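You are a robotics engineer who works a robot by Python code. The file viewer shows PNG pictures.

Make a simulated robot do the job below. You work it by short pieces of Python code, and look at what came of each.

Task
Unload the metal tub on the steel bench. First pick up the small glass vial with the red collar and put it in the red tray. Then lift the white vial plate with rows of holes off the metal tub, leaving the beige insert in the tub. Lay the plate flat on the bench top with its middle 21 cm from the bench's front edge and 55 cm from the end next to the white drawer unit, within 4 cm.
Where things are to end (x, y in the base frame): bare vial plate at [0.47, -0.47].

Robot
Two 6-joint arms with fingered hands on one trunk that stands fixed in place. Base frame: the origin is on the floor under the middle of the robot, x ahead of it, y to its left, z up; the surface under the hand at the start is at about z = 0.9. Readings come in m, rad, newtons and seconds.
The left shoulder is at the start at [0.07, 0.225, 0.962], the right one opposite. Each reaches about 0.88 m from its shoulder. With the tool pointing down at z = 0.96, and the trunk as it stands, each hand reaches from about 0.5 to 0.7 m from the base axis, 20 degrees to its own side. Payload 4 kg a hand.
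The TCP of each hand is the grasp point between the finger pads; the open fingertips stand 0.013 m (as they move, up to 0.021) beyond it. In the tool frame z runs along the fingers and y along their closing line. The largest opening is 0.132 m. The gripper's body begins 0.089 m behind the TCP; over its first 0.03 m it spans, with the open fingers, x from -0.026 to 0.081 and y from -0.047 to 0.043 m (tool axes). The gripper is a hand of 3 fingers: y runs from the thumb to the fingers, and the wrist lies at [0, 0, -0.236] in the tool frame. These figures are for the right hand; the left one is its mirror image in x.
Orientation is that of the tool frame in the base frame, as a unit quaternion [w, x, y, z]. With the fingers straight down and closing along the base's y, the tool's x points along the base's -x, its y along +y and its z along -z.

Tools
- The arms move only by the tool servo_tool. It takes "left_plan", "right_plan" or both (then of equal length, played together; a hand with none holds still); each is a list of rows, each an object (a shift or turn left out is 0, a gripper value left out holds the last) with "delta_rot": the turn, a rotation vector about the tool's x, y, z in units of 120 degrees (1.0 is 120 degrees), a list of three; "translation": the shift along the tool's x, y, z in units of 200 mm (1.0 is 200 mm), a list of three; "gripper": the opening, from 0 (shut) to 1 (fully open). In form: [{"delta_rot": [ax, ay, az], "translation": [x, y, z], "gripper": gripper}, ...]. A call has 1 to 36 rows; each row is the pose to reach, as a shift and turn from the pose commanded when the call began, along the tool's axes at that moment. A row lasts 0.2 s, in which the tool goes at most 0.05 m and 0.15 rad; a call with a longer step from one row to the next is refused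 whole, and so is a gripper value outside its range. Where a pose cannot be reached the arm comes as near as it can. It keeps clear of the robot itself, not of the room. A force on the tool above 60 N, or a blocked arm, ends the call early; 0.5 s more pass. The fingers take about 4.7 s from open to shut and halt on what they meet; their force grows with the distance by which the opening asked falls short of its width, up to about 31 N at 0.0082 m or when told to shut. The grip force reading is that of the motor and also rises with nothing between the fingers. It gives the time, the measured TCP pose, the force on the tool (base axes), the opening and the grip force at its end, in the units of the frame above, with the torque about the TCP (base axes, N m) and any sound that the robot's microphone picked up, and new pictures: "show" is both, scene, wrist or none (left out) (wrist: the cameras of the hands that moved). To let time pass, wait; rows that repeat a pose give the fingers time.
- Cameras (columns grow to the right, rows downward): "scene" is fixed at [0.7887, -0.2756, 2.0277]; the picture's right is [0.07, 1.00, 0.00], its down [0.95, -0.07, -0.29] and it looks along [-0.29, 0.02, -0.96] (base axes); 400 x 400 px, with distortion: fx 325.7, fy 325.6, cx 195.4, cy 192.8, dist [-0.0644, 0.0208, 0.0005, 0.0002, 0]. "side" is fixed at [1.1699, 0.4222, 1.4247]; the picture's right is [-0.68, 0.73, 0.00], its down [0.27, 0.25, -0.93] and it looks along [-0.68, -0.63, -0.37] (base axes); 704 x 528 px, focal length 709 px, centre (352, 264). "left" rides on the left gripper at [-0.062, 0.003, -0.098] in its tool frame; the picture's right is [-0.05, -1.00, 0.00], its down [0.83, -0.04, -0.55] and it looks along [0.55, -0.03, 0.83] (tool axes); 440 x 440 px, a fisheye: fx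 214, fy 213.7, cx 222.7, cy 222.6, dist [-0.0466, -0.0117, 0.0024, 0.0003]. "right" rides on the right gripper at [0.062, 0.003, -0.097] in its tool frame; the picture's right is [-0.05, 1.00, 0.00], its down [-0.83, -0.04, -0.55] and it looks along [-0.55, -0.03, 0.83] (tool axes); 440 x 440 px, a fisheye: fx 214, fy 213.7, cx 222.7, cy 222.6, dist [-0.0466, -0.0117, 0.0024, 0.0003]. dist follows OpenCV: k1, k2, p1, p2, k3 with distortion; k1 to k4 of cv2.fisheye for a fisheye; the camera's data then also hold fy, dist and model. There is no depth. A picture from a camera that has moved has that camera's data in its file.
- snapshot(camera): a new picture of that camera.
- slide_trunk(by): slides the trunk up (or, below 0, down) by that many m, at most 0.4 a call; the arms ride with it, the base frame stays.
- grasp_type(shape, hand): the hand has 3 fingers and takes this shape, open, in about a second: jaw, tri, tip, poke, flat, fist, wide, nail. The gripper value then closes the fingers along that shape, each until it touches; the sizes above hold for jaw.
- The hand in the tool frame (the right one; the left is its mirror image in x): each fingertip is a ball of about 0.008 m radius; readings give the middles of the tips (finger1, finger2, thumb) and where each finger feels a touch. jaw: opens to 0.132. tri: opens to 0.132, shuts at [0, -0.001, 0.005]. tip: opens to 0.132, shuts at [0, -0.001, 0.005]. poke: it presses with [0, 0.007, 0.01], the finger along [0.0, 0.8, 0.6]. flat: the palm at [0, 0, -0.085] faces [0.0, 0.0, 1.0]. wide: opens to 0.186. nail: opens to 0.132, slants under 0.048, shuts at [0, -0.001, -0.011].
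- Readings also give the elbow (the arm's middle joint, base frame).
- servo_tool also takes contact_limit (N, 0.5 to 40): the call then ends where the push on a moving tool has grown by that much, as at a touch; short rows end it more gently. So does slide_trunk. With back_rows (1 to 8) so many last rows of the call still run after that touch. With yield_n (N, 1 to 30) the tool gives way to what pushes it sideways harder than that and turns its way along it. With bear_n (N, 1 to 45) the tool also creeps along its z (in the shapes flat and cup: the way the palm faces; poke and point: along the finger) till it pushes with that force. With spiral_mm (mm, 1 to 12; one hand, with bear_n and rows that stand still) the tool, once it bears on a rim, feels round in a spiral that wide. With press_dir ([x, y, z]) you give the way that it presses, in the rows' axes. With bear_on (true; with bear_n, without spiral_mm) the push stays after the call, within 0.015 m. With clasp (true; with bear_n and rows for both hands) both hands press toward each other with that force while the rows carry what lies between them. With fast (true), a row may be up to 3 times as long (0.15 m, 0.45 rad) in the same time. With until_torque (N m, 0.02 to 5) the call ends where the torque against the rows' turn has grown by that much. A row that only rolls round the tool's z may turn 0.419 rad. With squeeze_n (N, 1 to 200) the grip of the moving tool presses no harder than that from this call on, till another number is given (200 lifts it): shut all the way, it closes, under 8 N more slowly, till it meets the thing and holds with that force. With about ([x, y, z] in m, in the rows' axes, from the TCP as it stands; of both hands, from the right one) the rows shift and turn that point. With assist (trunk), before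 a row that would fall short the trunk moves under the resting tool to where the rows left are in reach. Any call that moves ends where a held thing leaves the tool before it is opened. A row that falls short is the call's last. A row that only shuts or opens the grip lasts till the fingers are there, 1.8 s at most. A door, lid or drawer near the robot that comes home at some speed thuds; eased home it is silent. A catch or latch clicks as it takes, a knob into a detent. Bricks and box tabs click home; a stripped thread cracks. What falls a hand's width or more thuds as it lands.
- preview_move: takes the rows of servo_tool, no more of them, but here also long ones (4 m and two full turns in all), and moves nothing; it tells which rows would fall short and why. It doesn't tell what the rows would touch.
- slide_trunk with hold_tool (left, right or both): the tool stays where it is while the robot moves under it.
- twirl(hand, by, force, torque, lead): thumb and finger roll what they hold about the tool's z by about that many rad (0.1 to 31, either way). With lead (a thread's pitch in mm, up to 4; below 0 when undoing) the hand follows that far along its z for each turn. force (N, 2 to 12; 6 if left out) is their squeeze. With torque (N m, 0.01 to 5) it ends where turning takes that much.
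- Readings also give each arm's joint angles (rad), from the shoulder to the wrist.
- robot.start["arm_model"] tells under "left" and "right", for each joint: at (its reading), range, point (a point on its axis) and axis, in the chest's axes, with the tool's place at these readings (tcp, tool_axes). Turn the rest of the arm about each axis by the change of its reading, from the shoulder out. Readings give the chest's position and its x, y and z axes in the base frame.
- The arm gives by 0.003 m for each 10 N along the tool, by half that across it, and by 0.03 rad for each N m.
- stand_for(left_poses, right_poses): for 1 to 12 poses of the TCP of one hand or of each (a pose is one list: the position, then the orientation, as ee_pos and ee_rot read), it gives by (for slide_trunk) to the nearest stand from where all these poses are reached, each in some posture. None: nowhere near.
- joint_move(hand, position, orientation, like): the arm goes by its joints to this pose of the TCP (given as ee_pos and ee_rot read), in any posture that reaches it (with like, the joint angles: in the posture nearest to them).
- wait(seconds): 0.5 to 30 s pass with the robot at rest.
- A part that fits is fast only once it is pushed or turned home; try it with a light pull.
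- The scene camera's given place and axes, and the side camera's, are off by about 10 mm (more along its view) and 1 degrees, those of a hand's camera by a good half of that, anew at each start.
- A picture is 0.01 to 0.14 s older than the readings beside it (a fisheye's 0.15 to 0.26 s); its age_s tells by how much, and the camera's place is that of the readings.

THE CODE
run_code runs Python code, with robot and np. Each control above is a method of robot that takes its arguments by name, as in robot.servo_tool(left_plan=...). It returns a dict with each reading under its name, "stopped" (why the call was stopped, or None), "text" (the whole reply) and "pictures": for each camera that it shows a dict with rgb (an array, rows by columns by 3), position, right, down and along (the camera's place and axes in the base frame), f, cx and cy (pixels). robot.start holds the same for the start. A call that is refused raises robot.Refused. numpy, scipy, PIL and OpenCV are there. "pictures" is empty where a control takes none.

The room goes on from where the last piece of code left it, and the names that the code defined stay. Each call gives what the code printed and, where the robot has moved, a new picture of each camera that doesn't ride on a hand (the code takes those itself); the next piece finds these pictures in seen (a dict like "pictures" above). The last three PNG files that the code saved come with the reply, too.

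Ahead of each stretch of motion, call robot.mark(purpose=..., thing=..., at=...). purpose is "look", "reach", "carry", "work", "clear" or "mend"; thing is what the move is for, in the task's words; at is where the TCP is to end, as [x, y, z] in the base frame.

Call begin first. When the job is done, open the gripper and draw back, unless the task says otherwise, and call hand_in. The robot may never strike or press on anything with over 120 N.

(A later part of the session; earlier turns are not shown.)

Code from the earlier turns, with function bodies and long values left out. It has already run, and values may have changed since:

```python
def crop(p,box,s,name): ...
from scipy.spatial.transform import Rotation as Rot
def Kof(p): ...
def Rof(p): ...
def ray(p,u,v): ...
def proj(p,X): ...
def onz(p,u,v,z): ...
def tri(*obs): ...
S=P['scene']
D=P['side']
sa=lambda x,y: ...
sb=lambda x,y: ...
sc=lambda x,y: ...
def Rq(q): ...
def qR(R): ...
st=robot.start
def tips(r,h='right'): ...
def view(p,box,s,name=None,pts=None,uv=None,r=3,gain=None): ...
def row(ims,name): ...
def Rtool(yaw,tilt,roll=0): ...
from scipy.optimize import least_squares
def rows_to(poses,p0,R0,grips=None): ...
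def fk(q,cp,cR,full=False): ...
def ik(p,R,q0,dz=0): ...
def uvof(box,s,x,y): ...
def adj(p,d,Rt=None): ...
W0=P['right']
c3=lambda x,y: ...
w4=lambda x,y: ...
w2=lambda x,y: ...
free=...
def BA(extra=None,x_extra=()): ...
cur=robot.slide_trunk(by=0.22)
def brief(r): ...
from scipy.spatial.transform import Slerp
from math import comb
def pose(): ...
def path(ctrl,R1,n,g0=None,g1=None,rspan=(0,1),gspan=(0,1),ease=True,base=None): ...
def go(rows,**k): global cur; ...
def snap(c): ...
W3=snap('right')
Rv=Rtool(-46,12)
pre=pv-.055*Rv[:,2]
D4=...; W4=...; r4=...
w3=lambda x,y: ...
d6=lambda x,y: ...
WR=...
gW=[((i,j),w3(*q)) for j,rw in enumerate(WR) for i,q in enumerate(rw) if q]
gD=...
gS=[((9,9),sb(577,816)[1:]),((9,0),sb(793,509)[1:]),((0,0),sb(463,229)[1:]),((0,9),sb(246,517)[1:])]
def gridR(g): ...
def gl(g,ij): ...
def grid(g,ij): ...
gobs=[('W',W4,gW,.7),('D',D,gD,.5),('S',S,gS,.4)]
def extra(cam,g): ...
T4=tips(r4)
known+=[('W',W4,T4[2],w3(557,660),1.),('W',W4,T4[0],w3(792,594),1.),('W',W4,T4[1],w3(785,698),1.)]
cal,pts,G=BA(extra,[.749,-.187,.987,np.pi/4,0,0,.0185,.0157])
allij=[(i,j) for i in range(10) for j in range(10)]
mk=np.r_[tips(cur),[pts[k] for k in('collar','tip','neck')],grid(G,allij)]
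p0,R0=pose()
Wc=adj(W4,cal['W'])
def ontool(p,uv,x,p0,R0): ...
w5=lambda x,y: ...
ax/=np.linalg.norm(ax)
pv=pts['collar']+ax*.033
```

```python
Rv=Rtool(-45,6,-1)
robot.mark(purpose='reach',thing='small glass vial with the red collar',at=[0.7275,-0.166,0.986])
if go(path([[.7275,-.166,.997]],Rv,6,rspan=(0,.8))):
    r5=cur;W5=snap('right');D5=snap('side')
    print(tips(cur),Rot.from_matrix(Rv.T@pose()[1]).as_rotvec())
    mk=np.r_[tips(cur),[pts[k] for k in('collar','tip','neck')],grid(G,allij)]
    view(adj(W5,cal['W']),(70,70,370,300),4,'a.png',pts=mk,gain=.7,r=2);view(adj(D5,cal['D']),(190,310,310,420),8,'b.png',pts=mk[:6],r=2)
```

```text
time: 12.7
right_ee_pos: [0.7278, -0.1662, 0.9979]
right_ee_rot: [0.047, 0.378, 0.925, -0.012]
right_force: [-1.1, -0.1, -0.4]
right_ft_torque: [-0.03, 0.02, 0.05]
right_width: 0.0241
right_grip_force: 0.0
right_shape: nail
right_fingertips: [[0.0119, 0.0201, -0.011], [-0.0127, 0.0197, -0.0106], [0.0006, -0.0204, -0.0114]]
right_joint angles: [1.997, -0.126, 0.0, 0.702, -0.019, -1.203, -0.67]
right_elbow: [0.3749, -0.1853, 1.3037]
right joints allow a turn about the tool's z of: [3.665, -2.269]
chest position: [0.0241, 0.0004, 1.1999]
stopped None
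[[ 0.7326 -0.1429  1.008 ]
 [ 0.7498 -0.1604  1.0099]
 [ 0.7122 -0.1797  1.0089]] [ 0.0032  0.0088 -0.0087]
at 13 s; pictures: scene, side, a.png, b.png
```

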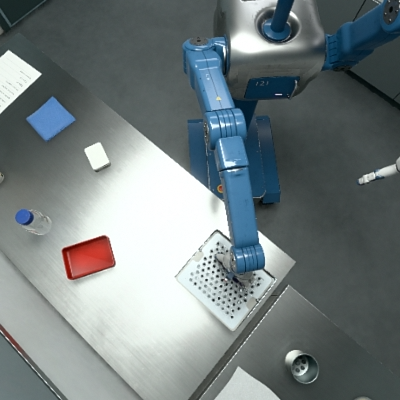

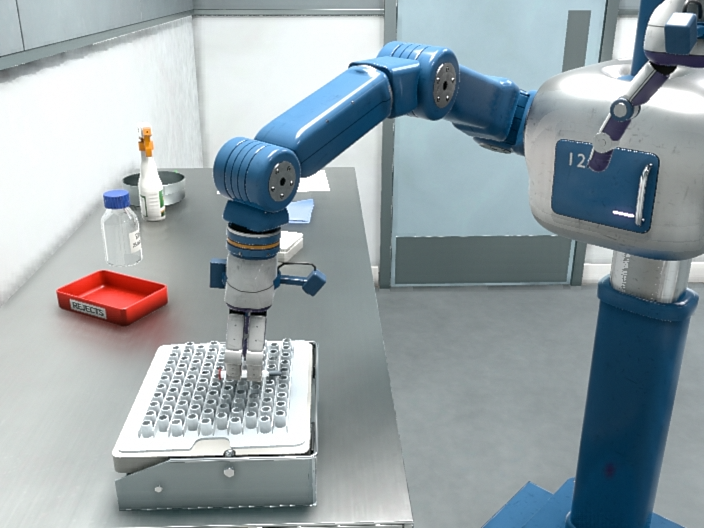

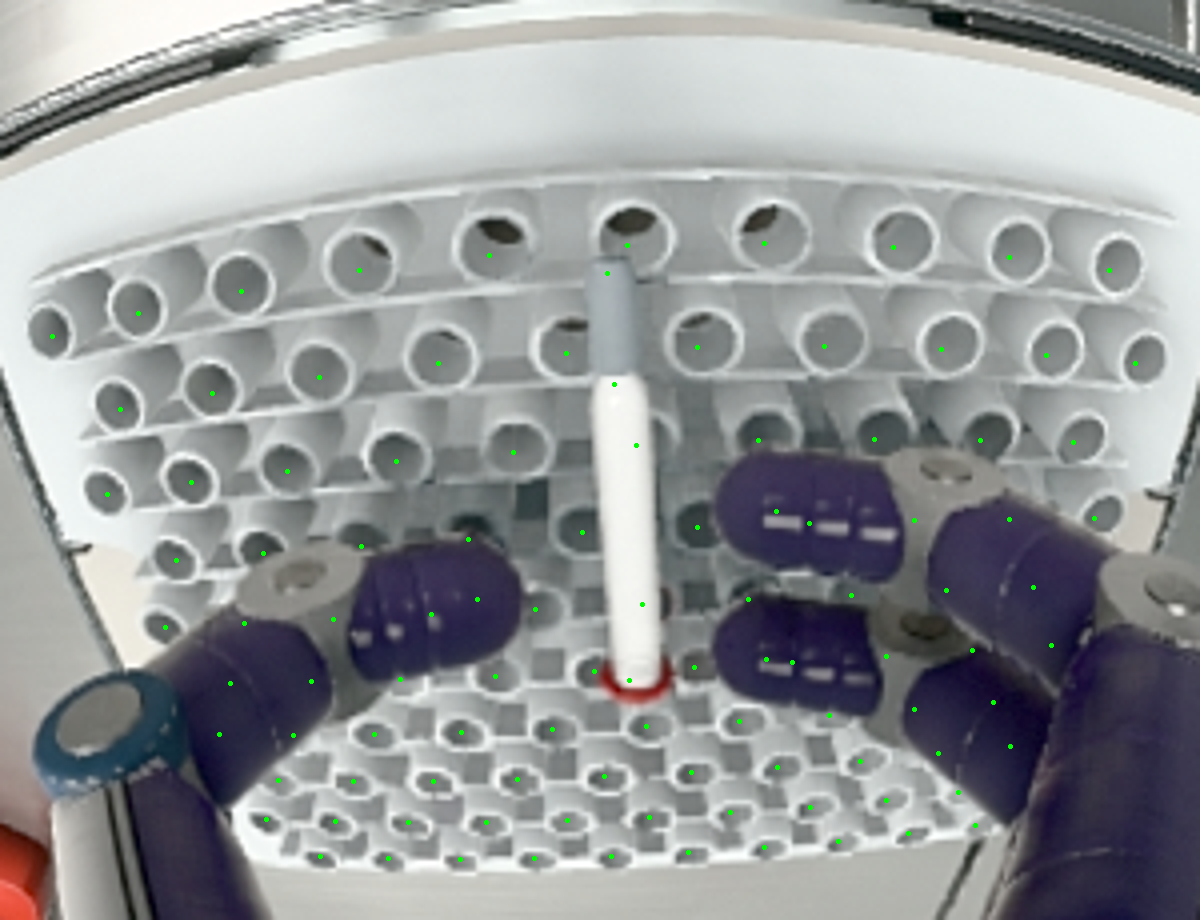

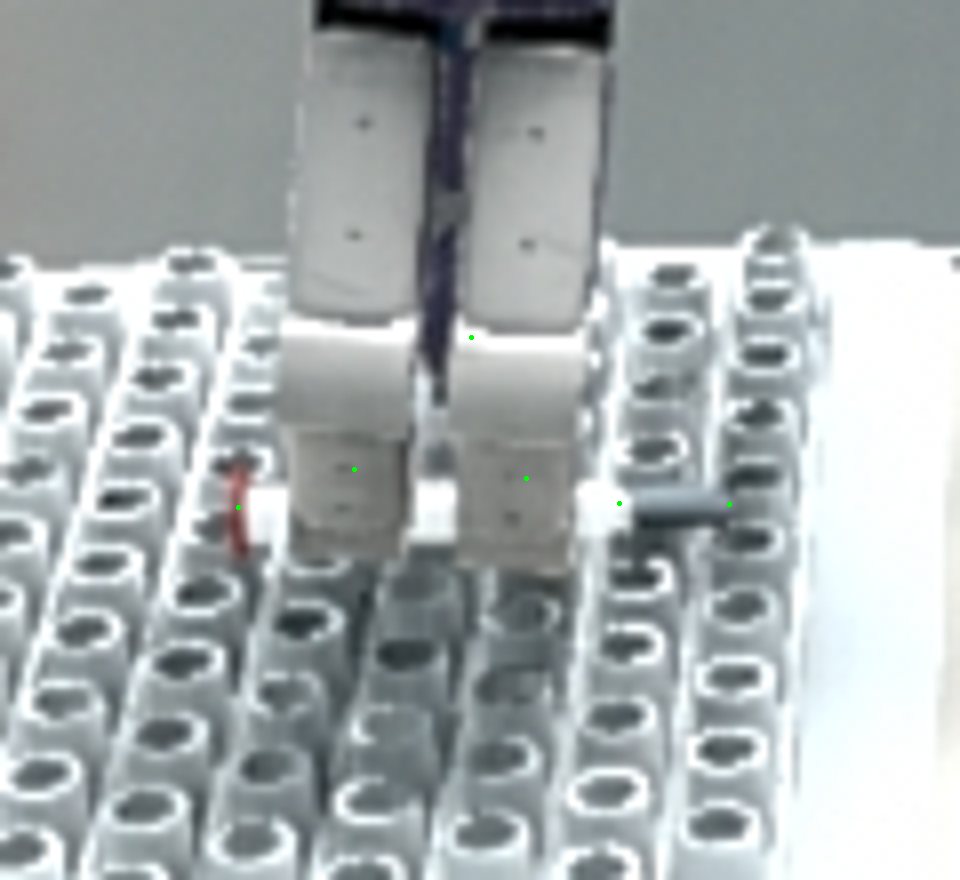

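```python
p0,R0=pose()
if go(path([p0+[0.0004,0.0004,-.0165]],R0,9,ease=False),contact_limit=2.5):
    r6=cur;W6=snap('right');D6=snap('side')
    print(tips(cur))
    mk=np.r_[tips(cur),[pts[k] for k in('collar','tip','neck')],grid(G,allij)]
    view(adj(W6,cal['W']),(70,70,370,300),4,'a.png',pts=mk,gain=.7,r=2);view(adj(D6,cal['D']),(190,310,310,420),8,'b.png',pts=mk[:6],r=2)
```

```text
time: 15.2
right_ee_pos: [0.7275, -0.1657, 0.9837]
right_ee_rot: [0.047, 0.378, 0.925, -0.012]
right_force: [-0.8, 0.2, 0.2]
right_ft_torque: [0.02, 0.0, -0.02]
right_width: 0.0247
right_grip_force: 0.0
right_shape: nail
right_fingertips: [[0.0119, 0.0201, -0.011], [-0.0127, 0.0197, -0.0106], [0.0006, -0.0204, -0.0114]]
right_touch: [[0.0151, 0.0148, -0.003], -, -]
right_joint angles: [1.979, -0.127, 0.0, 0.71, -0.021, -1.176, -0.667]
right_elbow: [0.3761, -0.186, 1.2993]
right joints allow a turn about the tool's z of: [3.665, -2.269]
chest position: [0.024, 0.0004, 1.1999]
stopped in row 9 (right hand): the force on the tool changed by as much as was asked; the commanded pose now lies on the row's line, as far along as the tool got
stopped stopped in row 9 (right hand): the force on the tool changed by as much as was asked; the commanded pose now lies on the row's line, as far along as the tool got
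[[ 0.7323 -0.1424  0.9938]
 [ 0.7495 -0.1599  0.9957]
 [ 0.7119 -0.1792  0.9947]]
at 15 s; pictures: scene, side, a.png, b.png
```

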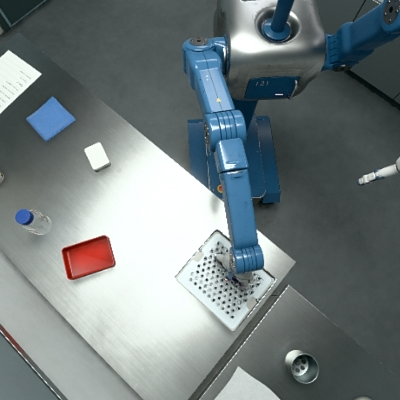

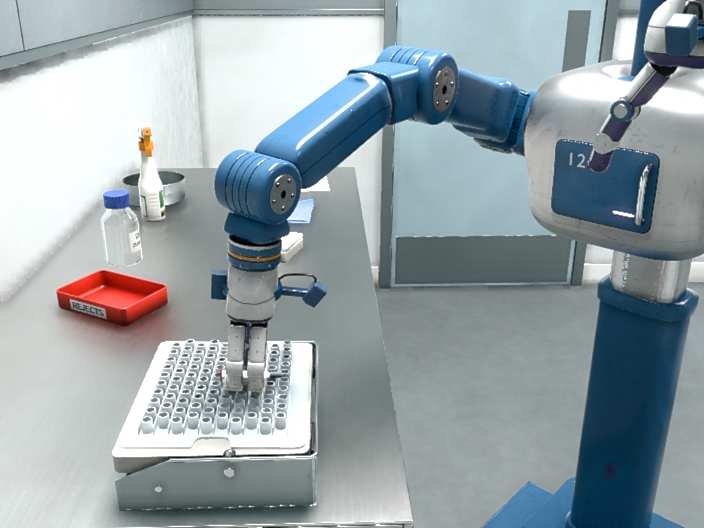

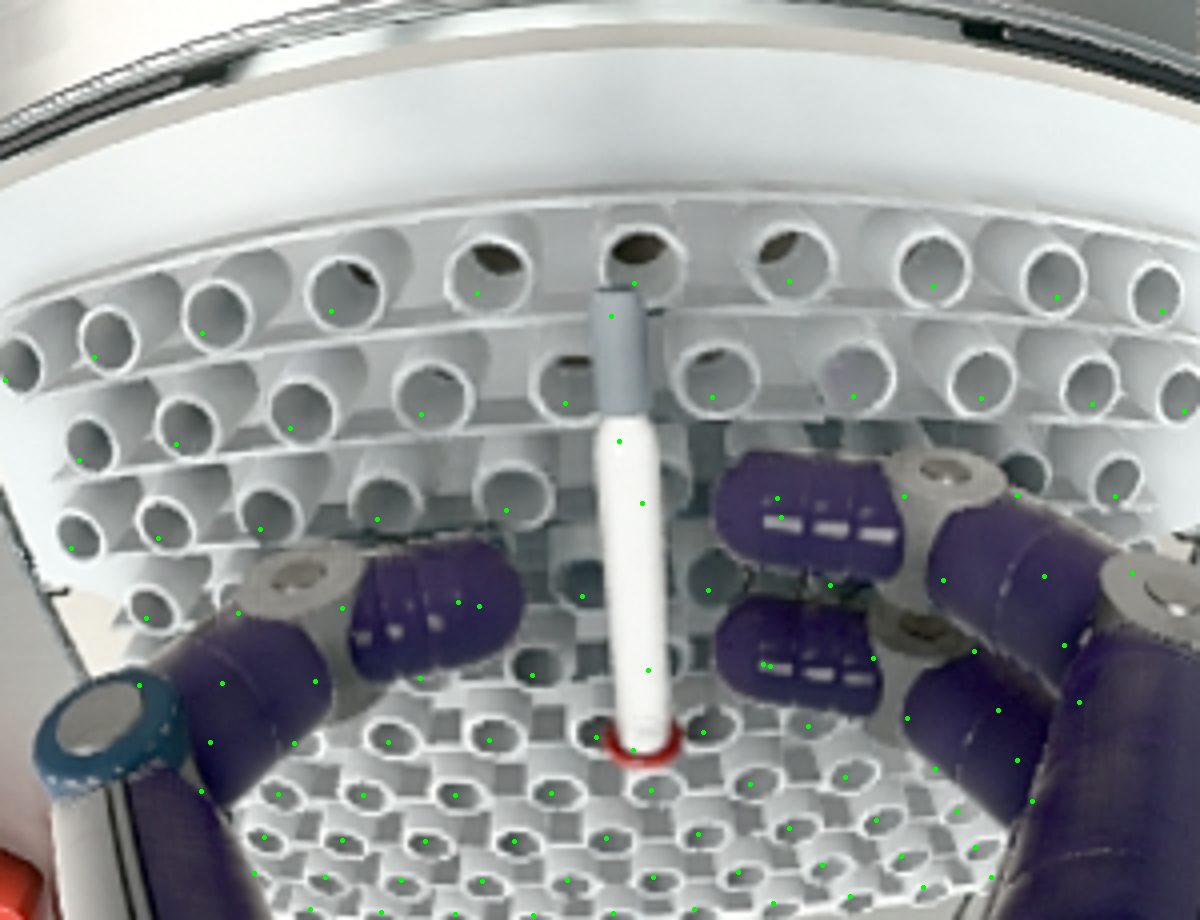

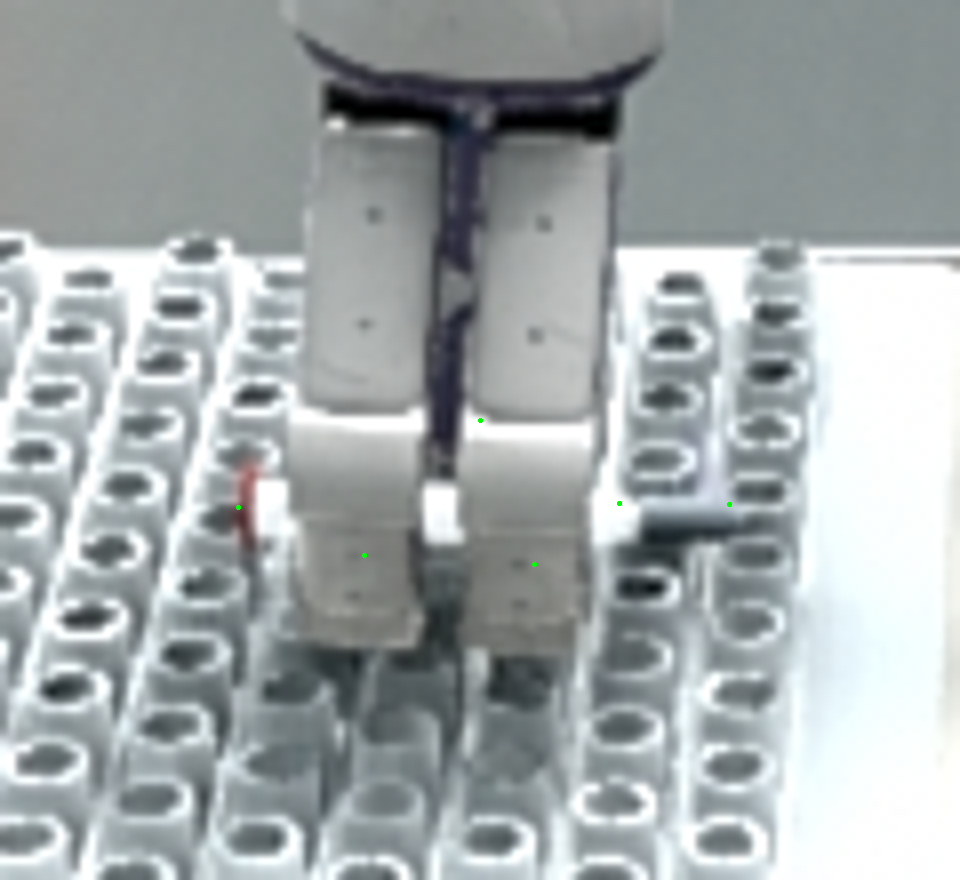

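```python
cur=robot.servo_tool(right_plan=[{'gripper':0.0}],squeeze_n=5);brief(cur)
W7=snap('right');D7=snap('side')
view(adj(W7,cal['W']),(70,70,370,300),4,'a.png',gain=.7,r=2);view(adj(D7,cal['D']),(100,300,340,528),5,'b.png')
```

```text
time: 17.5
right_ee_pos: [0.7282, -0.1643, 0.9846]
right_ee_rot: [0.048, 0.379, 0.924, -0.013]
right_force: [0.1, -0.9, 1.0]
right_mean force: [-0.03, 0.03, 0.64]
right_ft_torque: [0.03, -0.02, 0.06]
right_width: 0.0035
right_grip_force: 4.6
right_shape: nail
right_fingertips: [[0.0125, 0.0082, -0.0116], [-0.012, 0.0083, -0.0113], [0.0005, -0.012, -0.0125]]
right_touch: [[0.013, 0.0029, -0.0086], [-0.011, 0.0024, -0.0088], [0.0001, -0.0062, -0.0099]]
right_joint angles: [1.972, -0.127, 0.0, 0.7, -0.023, -1.182, -0.667]
right_elbow: [0.3768, -0.1869, 1.3007]
right joints allow a turn about the tool's z of: [3.665, -2.269]
chest position: [0.0238, 0.0003, 1.1999]
at 17 s; pictures: scene, side, a.png, b.png
```

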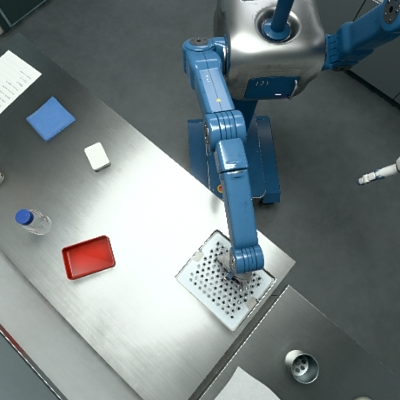

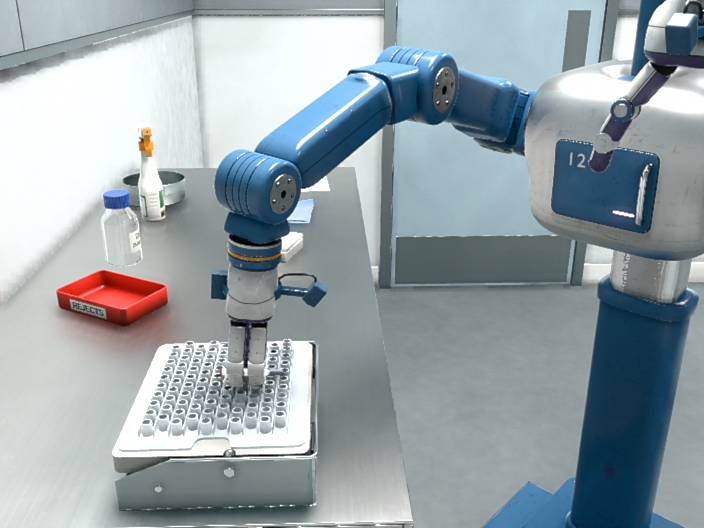

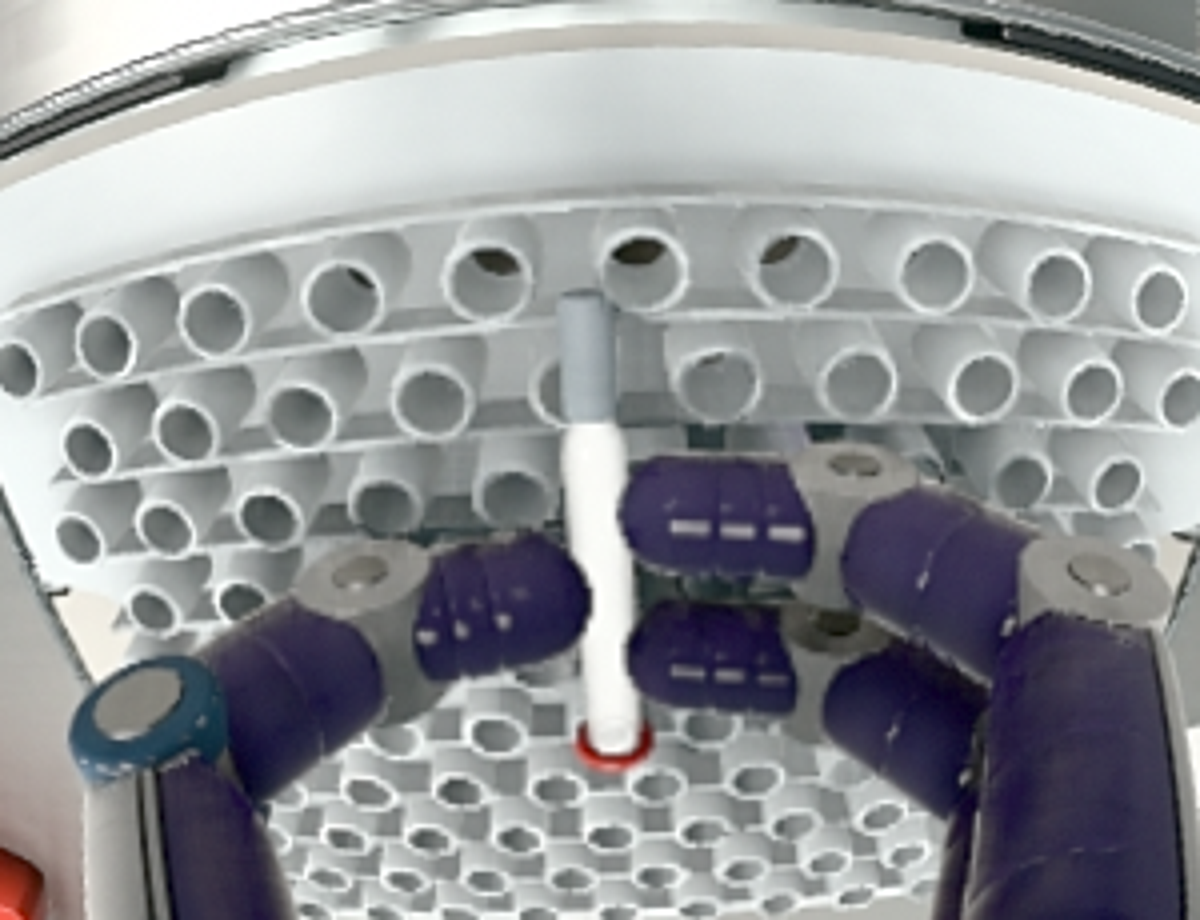

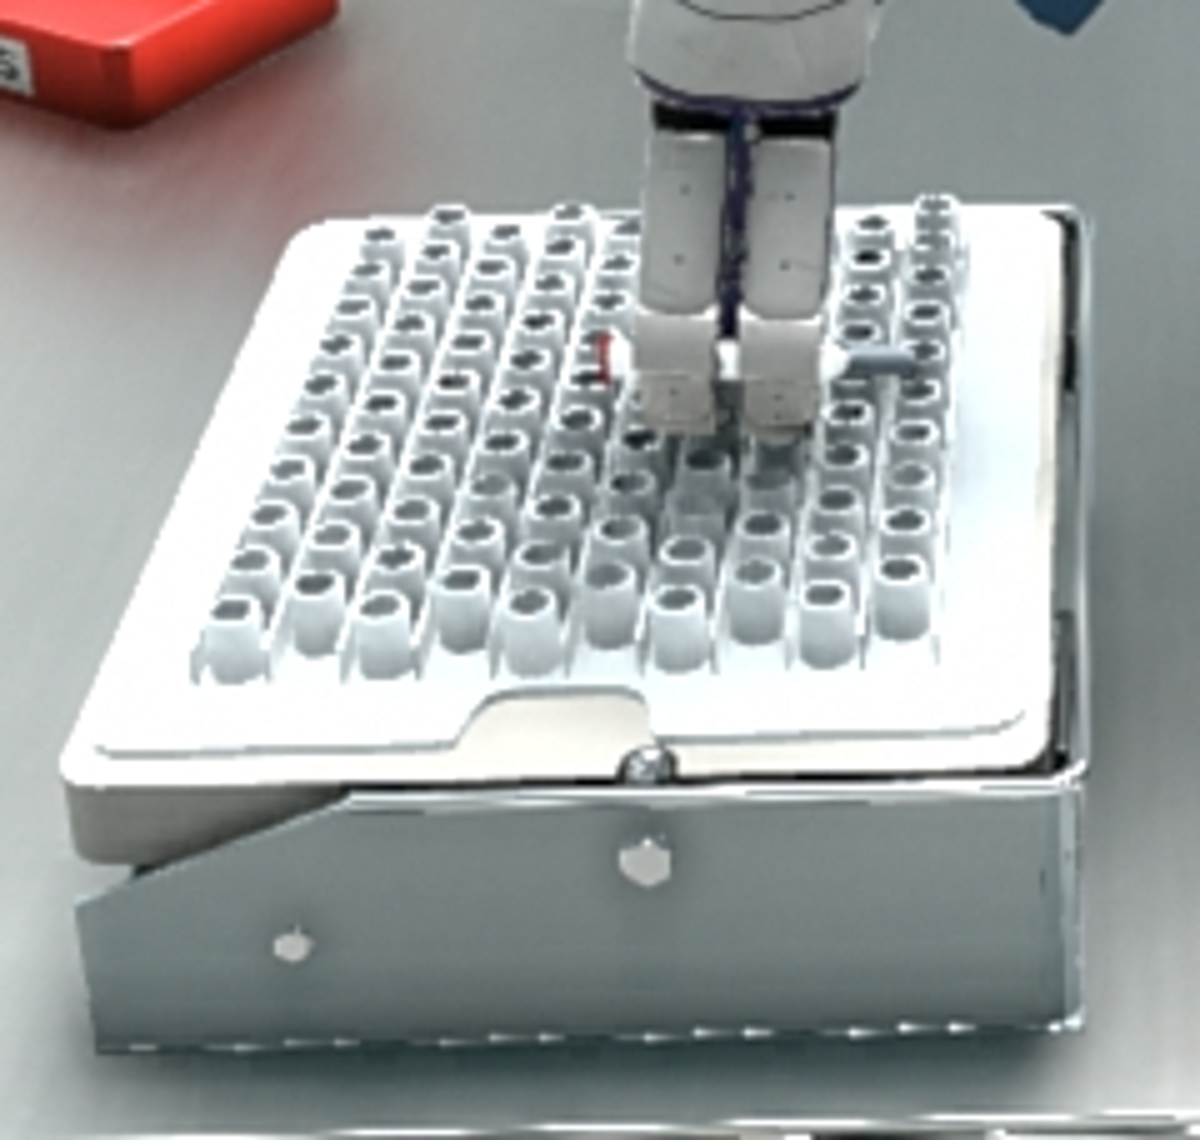

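```python
robot.mark(purpose='carry',thing='small glass vial with the red collar',at=[0.64,-0.625,0.905])
p0,R0=pose()
if go(path([p0+[-.003,0,.04]],R0,5,ease=False)):
    r8=cur;W8=snap('right');D8=snap('side')
    row([view(W8,(120,100,330,300),3,gain=.7),view(D8,(170,290,330,420),5)],'a.png')
    row([view(D,(45,260,180,335),7)],'b.png')
    row([view(S,(55,228,125,288),9),view(W3,(140,170,230,250),7)],'c.png')
```

```text
time: 18.9
right_ee_pos: [0.7241, -0.166, 1.0231]
right_ee_rot: [0.048, 0.378, 0.924, -0.013]
right_force: [-0.1, 0.0, 0.2]
right_ft_torque: [0.02, -0.02, 0.0]
right_width: 0.0034
right_grip_force: 4.8
right_shape: nail
right_fingertips: [[0.0125, 0.0082, -0.0116], [-0.012, 0.0083, -0.0113], [0.0005, -0.012, -0.0125]]
right_touch: [[0.012, 0.0015, -0.0097], [-0.0108, 0.0018, -0.0088], [-0.0001, -0.0065, -0.0083]]
right_joint angles: [2.044, -0.127, 0.0, 0.712, -0.014, -1.237, -0.674]
right_elbow: [0.3683, -0.1844, 1.3151]
right joints allow a turn about the tool's z of: [3.665, -2.269]
chest position: [0.024, 0.0004, 1.1999]
stopped None
at 19 s; pictures: scene, side, a.png, b.png, c.png
```

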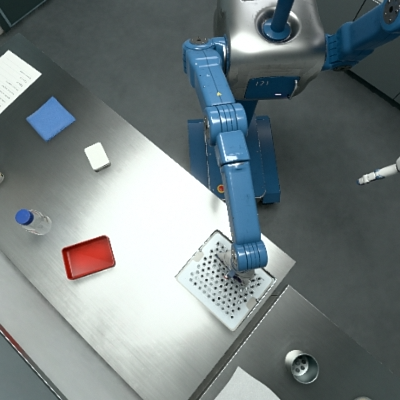

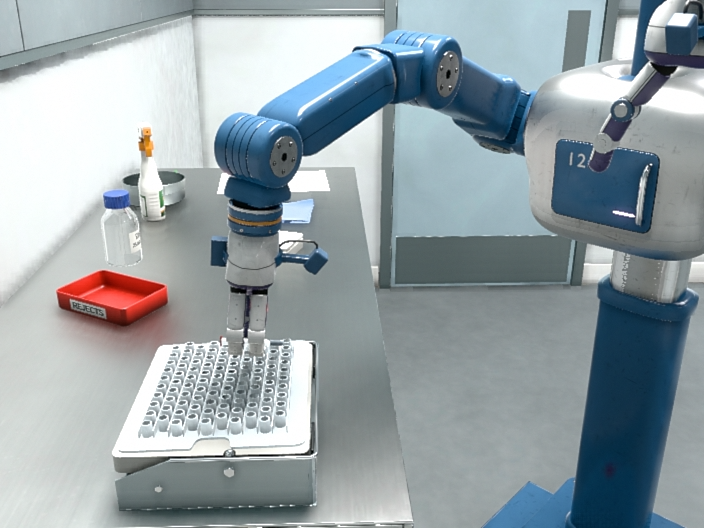

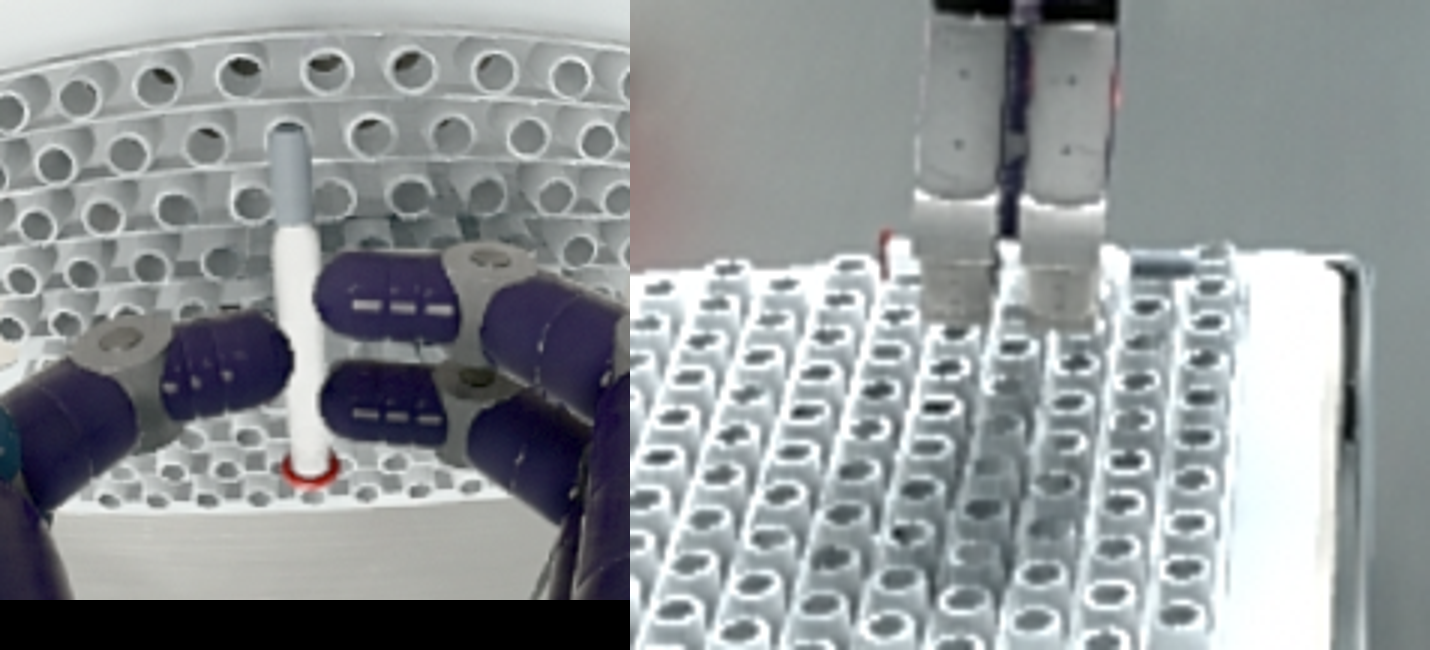

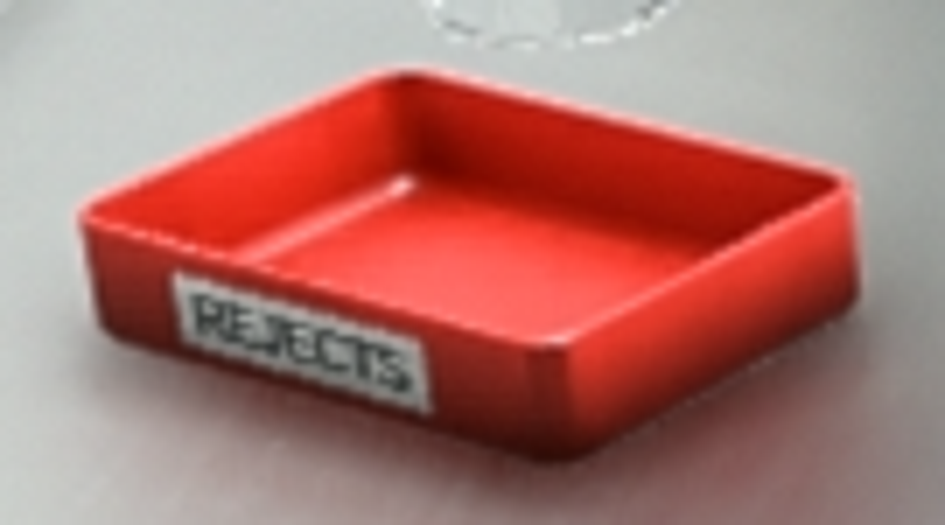

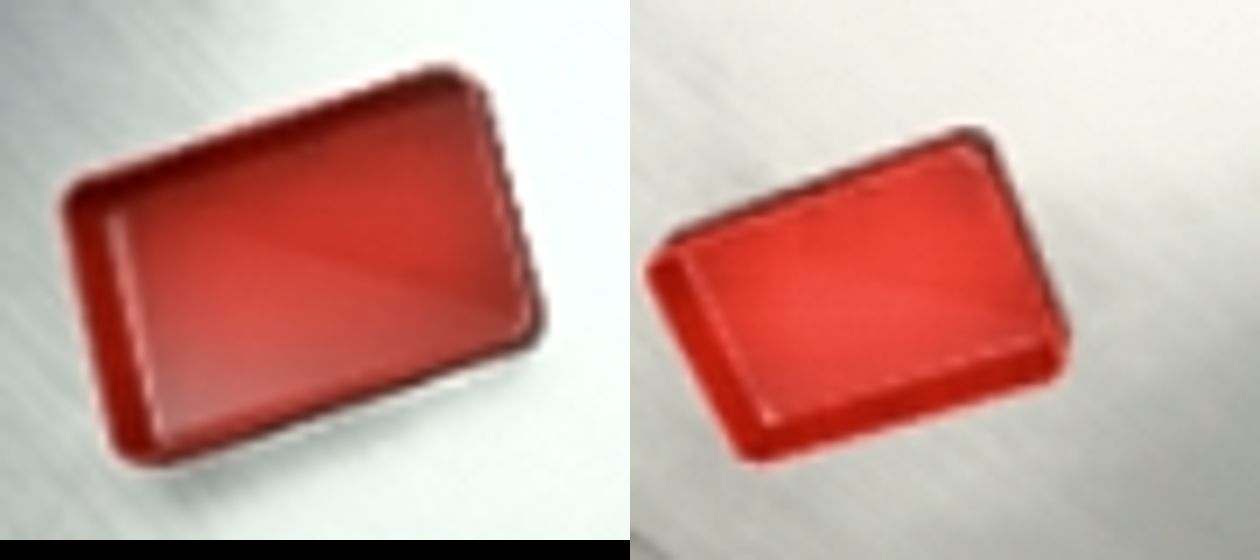

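```python
Sc,Dc=adj(S,cal['S']),adj(D,cal['D']);W3c=adj(W3,cal['W'])
t7=lambda x,y:(Dc,*uvof((45,260),7,x,y));s9=lambda x,y:(Sc,*uvof((55,228),9,x,y));w7=lambda x,y:(W3c,*uvof((140,170),7,x-630,y))
# outer rim edge points: (obs, axis, sign)
E=[(t7(500,84),0,-1),(t7(800,160),0,-1),(t7(130,188),1,-1),(t7(340,85),1,-1),(t7(150,238),0,1),(t7(480,336),0,1),(t7(620,321),1,1),(t7(800,215),1,1),
(s9(130,158),0,-1),(s9(390,73),0,-1),(s9(66,250),1,-1),(s9(100,410),1,-1),(s9(220,453),0,1),(s9(480,368),0,1),(s9(502,135),1,1),(s9(538,270),1,1),
(w7(700,219),0,-1),(w7(920,138),0,-1),(w7(660,305),1,-1),(w7(720,425),1,-1),(w7(820,448),0,1),(w7(1010,397),0,1),(w7(1010,180),1,1),(w7(1058,295),1,1)]
def ft(x):
    Rz=Rot.from_euler('z',x[3]).as_matrix()
    return [ (Rz.T@(onz(*o,x[2])-x[:3]))[a]*s-x[4+a] for o,a,s in E]
s=least_squares(ft,[.642,-.63,.933,.26,.055,.08]);TR=s.x;print(TR,np.degrees(TR[3]),s.fun)
def handpts():
    L=[]
    for x,sg in((.012,1),(-.012,1),(0,-1)):
        ch=np.array([[x,sg*.018,-.011,.009],[x,sg*.039,-.022,.011],[x,sg*.055,-.051,.013]])
        for a,b in zip(ch[:-1],ch[1:]): L+=[a+(b-a)*t for t in np.linspace(0,1,5)]
    L+=[[-.032,-.002,-.008,.007],[.039,-.002,-.008,.003]]
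    return np.array(L)
HP=handpts()
def clear(p,R):
    X=(p+HP[:,:3]@R.T-TR[:3])@Rot.from_euler('z',TR[3]).as_matrix()
    ins=.002+np.clip(-X[:,2],0,1)*.12
    dh=np.minimum(TR[4]-ins-abs(X[:,0]),TR[5]-ins-abs(X[:,1]))
    return (np.where(X[:,2]>0,np.hypot(np.maximum(dh,0),X[:,2]),dh)-HP[:,3]).min()
sh=np.array([.076,-.225,1.2])
print('ref reach',np.linalg.norm(np.array([.7266,-.1657,.988])-.236*Rtool(-45,5)[:,2]-sh),np.linalg.norm(np.array([.64,-.62,.915])-.236*Rtool(-46,12)[:,2]-sh))
for t in (4,6,8,10,12):
    best=[]
    for yaw in range(-40,50,5):
        for ro in range(0,16,1):
            R=Rtool(yaw,t,ro)
            for dx in np.arange(-.012,.01,.003):
                for dy in np.arange(-.012,.03,.003):
                    p=np.array([TR[0]+dx,TR[1]+dy,.904])
                    if np.linalg.norm(p-.236*R[:,2]-sh)<.638: best.append((round(clear(p,R),4),yaw,ro,*p.round(4)))
    print(t,np.array(max(best)))
```

```text
[ 0.6439 -0.6304  0.9353  0.2612  0.0577  0.0821] 14.963511608699756 [-0.0013 -0.0028 -0.0042  0.0008 -0.0034 -0.0002  0.0004 -0.0044  0.0005  0.0004 -0.0004  0.      0.0002  0.0008  0.0022  0.0021  0.001   0.0023
  0.0012  0.0026  0.0006  0.0021 -0.0003 -0.    ]
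ref reach 0.6407445099620579 0.6427518918527524
4 [ 0.0041 30.     15.      0.6379 -0.6364  0.904 ]
6 [ 0.0061 30.     15.      0.6409 -0.6364  0.904 ]
8 [ 0.0077 30.     15.      0.6439 -0.6364  0.904 ]
10 [ 0.0104 25.     15.      0.6469 -0.6394  0.904 ]
12 [ 0.0123 25.     15.      0.6499 -0.6424  0.904 ]
at 19 s; pictures: none, as the robot has not moved
```

```python
Rt=Rtool(24,10,14);ptr=np.array([.646,-.638,.904]);print(clear(ptr,Rt))
p0,R0=pose();print(robot.preview_move(right_plan=rows_to([(ptr,Rt)],p0,R0))['text'])
if go(path([[.69,-.35,1.07],[.645,-.62,1.07],[.644,-.635,.955]],Rt,20,rspan=(0,.92))):
    r9=cur;W9=snap('right');D9=snap('side')
    Rz=Rot.from_euler('z',TR[3]).as_matrix()
    rim=np.array([TR[:3]+Rz@[a*TR[4],b*TR[5],0] for a in np.linspace(-1,1,7) for b in np.linspace(-1,1,7) if max(abs(a),abs(b))==1])
    view(adj(W9,cal['W']),(0,0,440,440),2,'a.png',pts=rim,gain=.7);view(adj(D9,cal['D']),(30,170,230,340),5,'b.png',pts=rim)
```

```text
0.00976456222206128
every row is in reach
right fingertips at the last pose, as now bent (base frame): [[0.631, -0.633, 0.909], [0.653, -0.624, 0.913], [0.649, -0.646, 0.917]]
time: 23.5
right_ee_pos: [0.6455, -0.635, 0.953]
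right_ee_rot: [0.111, -0.194, 0.97, -0.097]
right_force: [0.0, 0.1, 0.0]
right_ft_torque: [-0.03, 0.0, -0.01]
right_width: 0.0022
right_grip_force: 4.9
right_shape: nail
right_fingertips: [[0.012, 0.0073, -0.0117], [-0.012, 0.0083, -0.0113], [0.0005, -0.0119, -0.0112]]
right_touch: [[0.0116, 0.0003, -0.0089], [-0.0102, 0.0023, -0.008], [0.0, -0.0058, -0.0081]]
right_joint angles: [2.007, 0.703, 0.0, 0.721, -0.278, -0.895, -2.52]
right_elbow: [0.3064, -0.4337, 1.2769]
right joints allow a turn about the tool's z of: [5.585, -0.349]
chest position: [0.0238, 0.0004, 1.1999]
stopped None
at 24 s; pictures: scene, side, a.png, b.png
```

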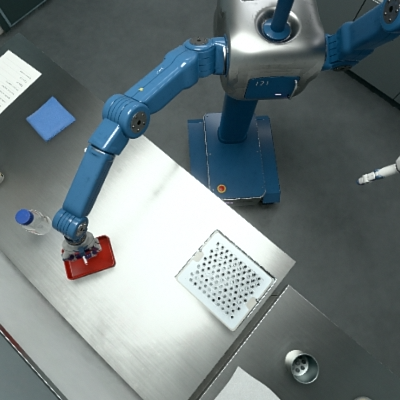

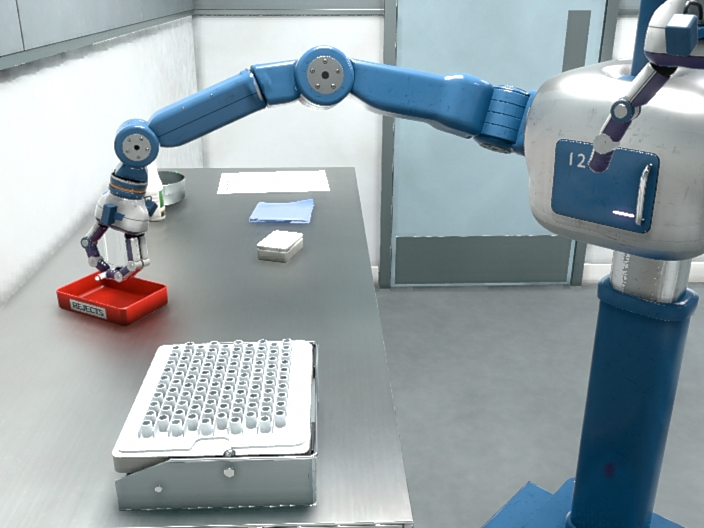

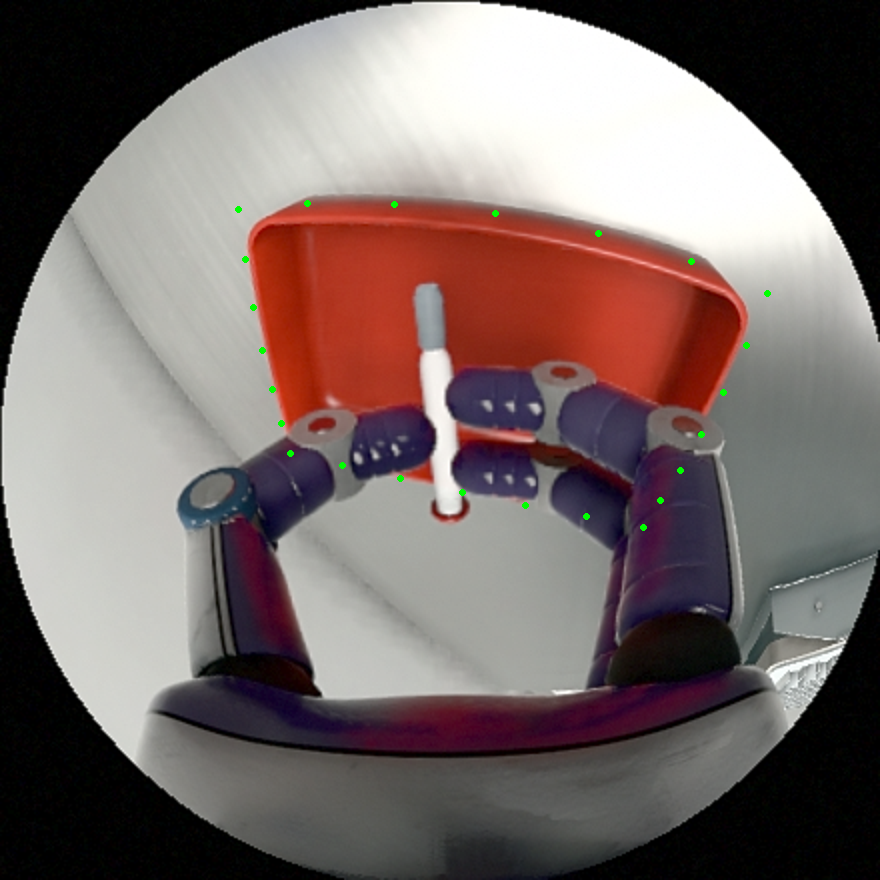

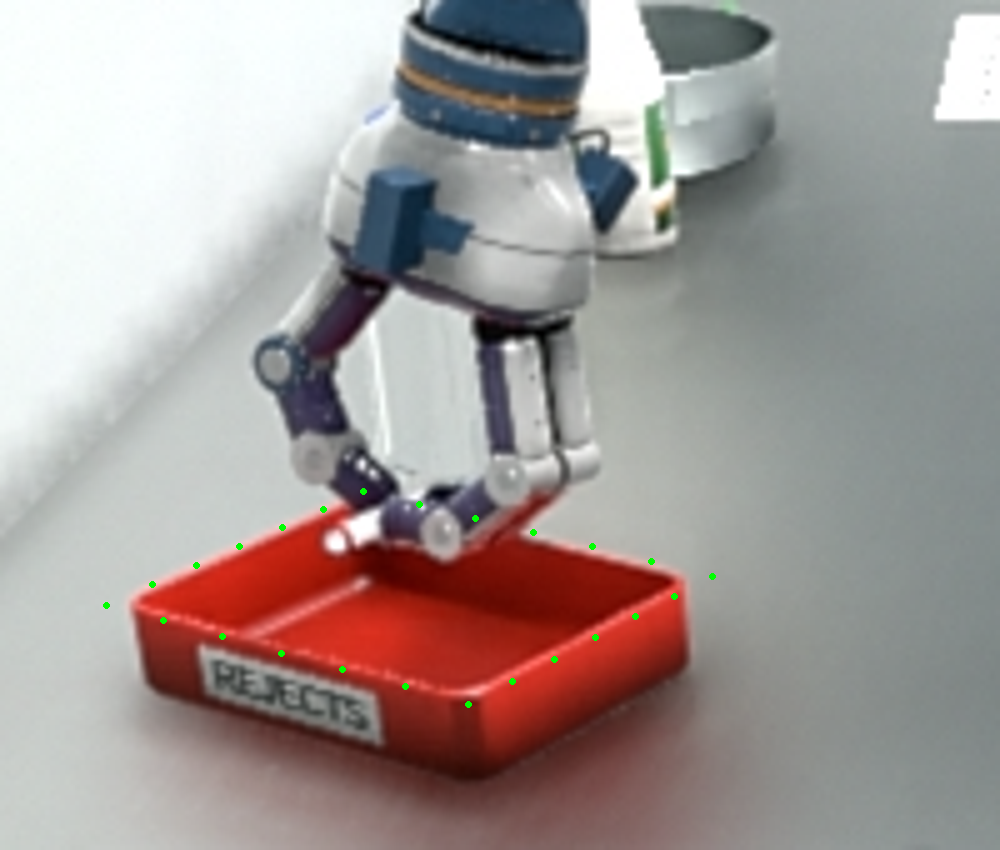

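```python
p0,R0=pose()
zs=[.944,.934,.924,.915,.911,.908,.906,.904,.902,.900]
ps=[(np.array([np.interp(z,[.915,.953],[.648,p0[0]]),np.interp(z,[.915,.953],[-.638,p0[1]]),z]),R0) for z in zs]
if go(rows_to(ps,p0,R0),contact_limit=2):
    r10=cur;W10=snap('right');D10=snap('side')
    view(W10,(0,0,440,440),2,'a.png',gain=.7);view(D10,(30,170,230,340),5,'b.png')
```

```text
time: 26.6
right_ee_pos: [0.6481, -0.6372, 0.9068]
right_ee_rot: [0.114, -0.194, 0.97, -0.097]
right_force: [0.0, -0.5, 0.7]
right_ft_torque: [0.02, 0.02, 0.01]
right_width: 0.0015
right_grip_force: 4.8
right_shape: nail
right_fingertips: [[0.0121, 0.0078, -0.0112], [-0.0124, 0.0082, -0.0101], [0.0, -0.0115, -0.0117]]
right_touch: [[0.0118, 0.0025, -0.009], [-0.0109, 0.0018, -0.0068], [0.0002, -0.0055, -0.0094]]
right_joint angles: [1.862, 0.689, 0.0, 0.644, -0.159, -0.848, -2.576]
right_elbow: [0.3186, -0.4305, 1.2438]
right joints allow a turn about the tool's z of: [5.585, -0.349]
chest position: [0.0239, 0.0004, 1.1999]
stopped in row 9 (right hand): the force on the tool changed by as much as was asked; the commanded pose now lies on the row's line, as far along as the tool got
stopped stopped in row 9 (right hand): the force on the tool changed by as much as was asked; the commanded pose now lies on the row's line, as far along as the tool got
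at 27 s; pictures: scene, side, a.png, b.png
```

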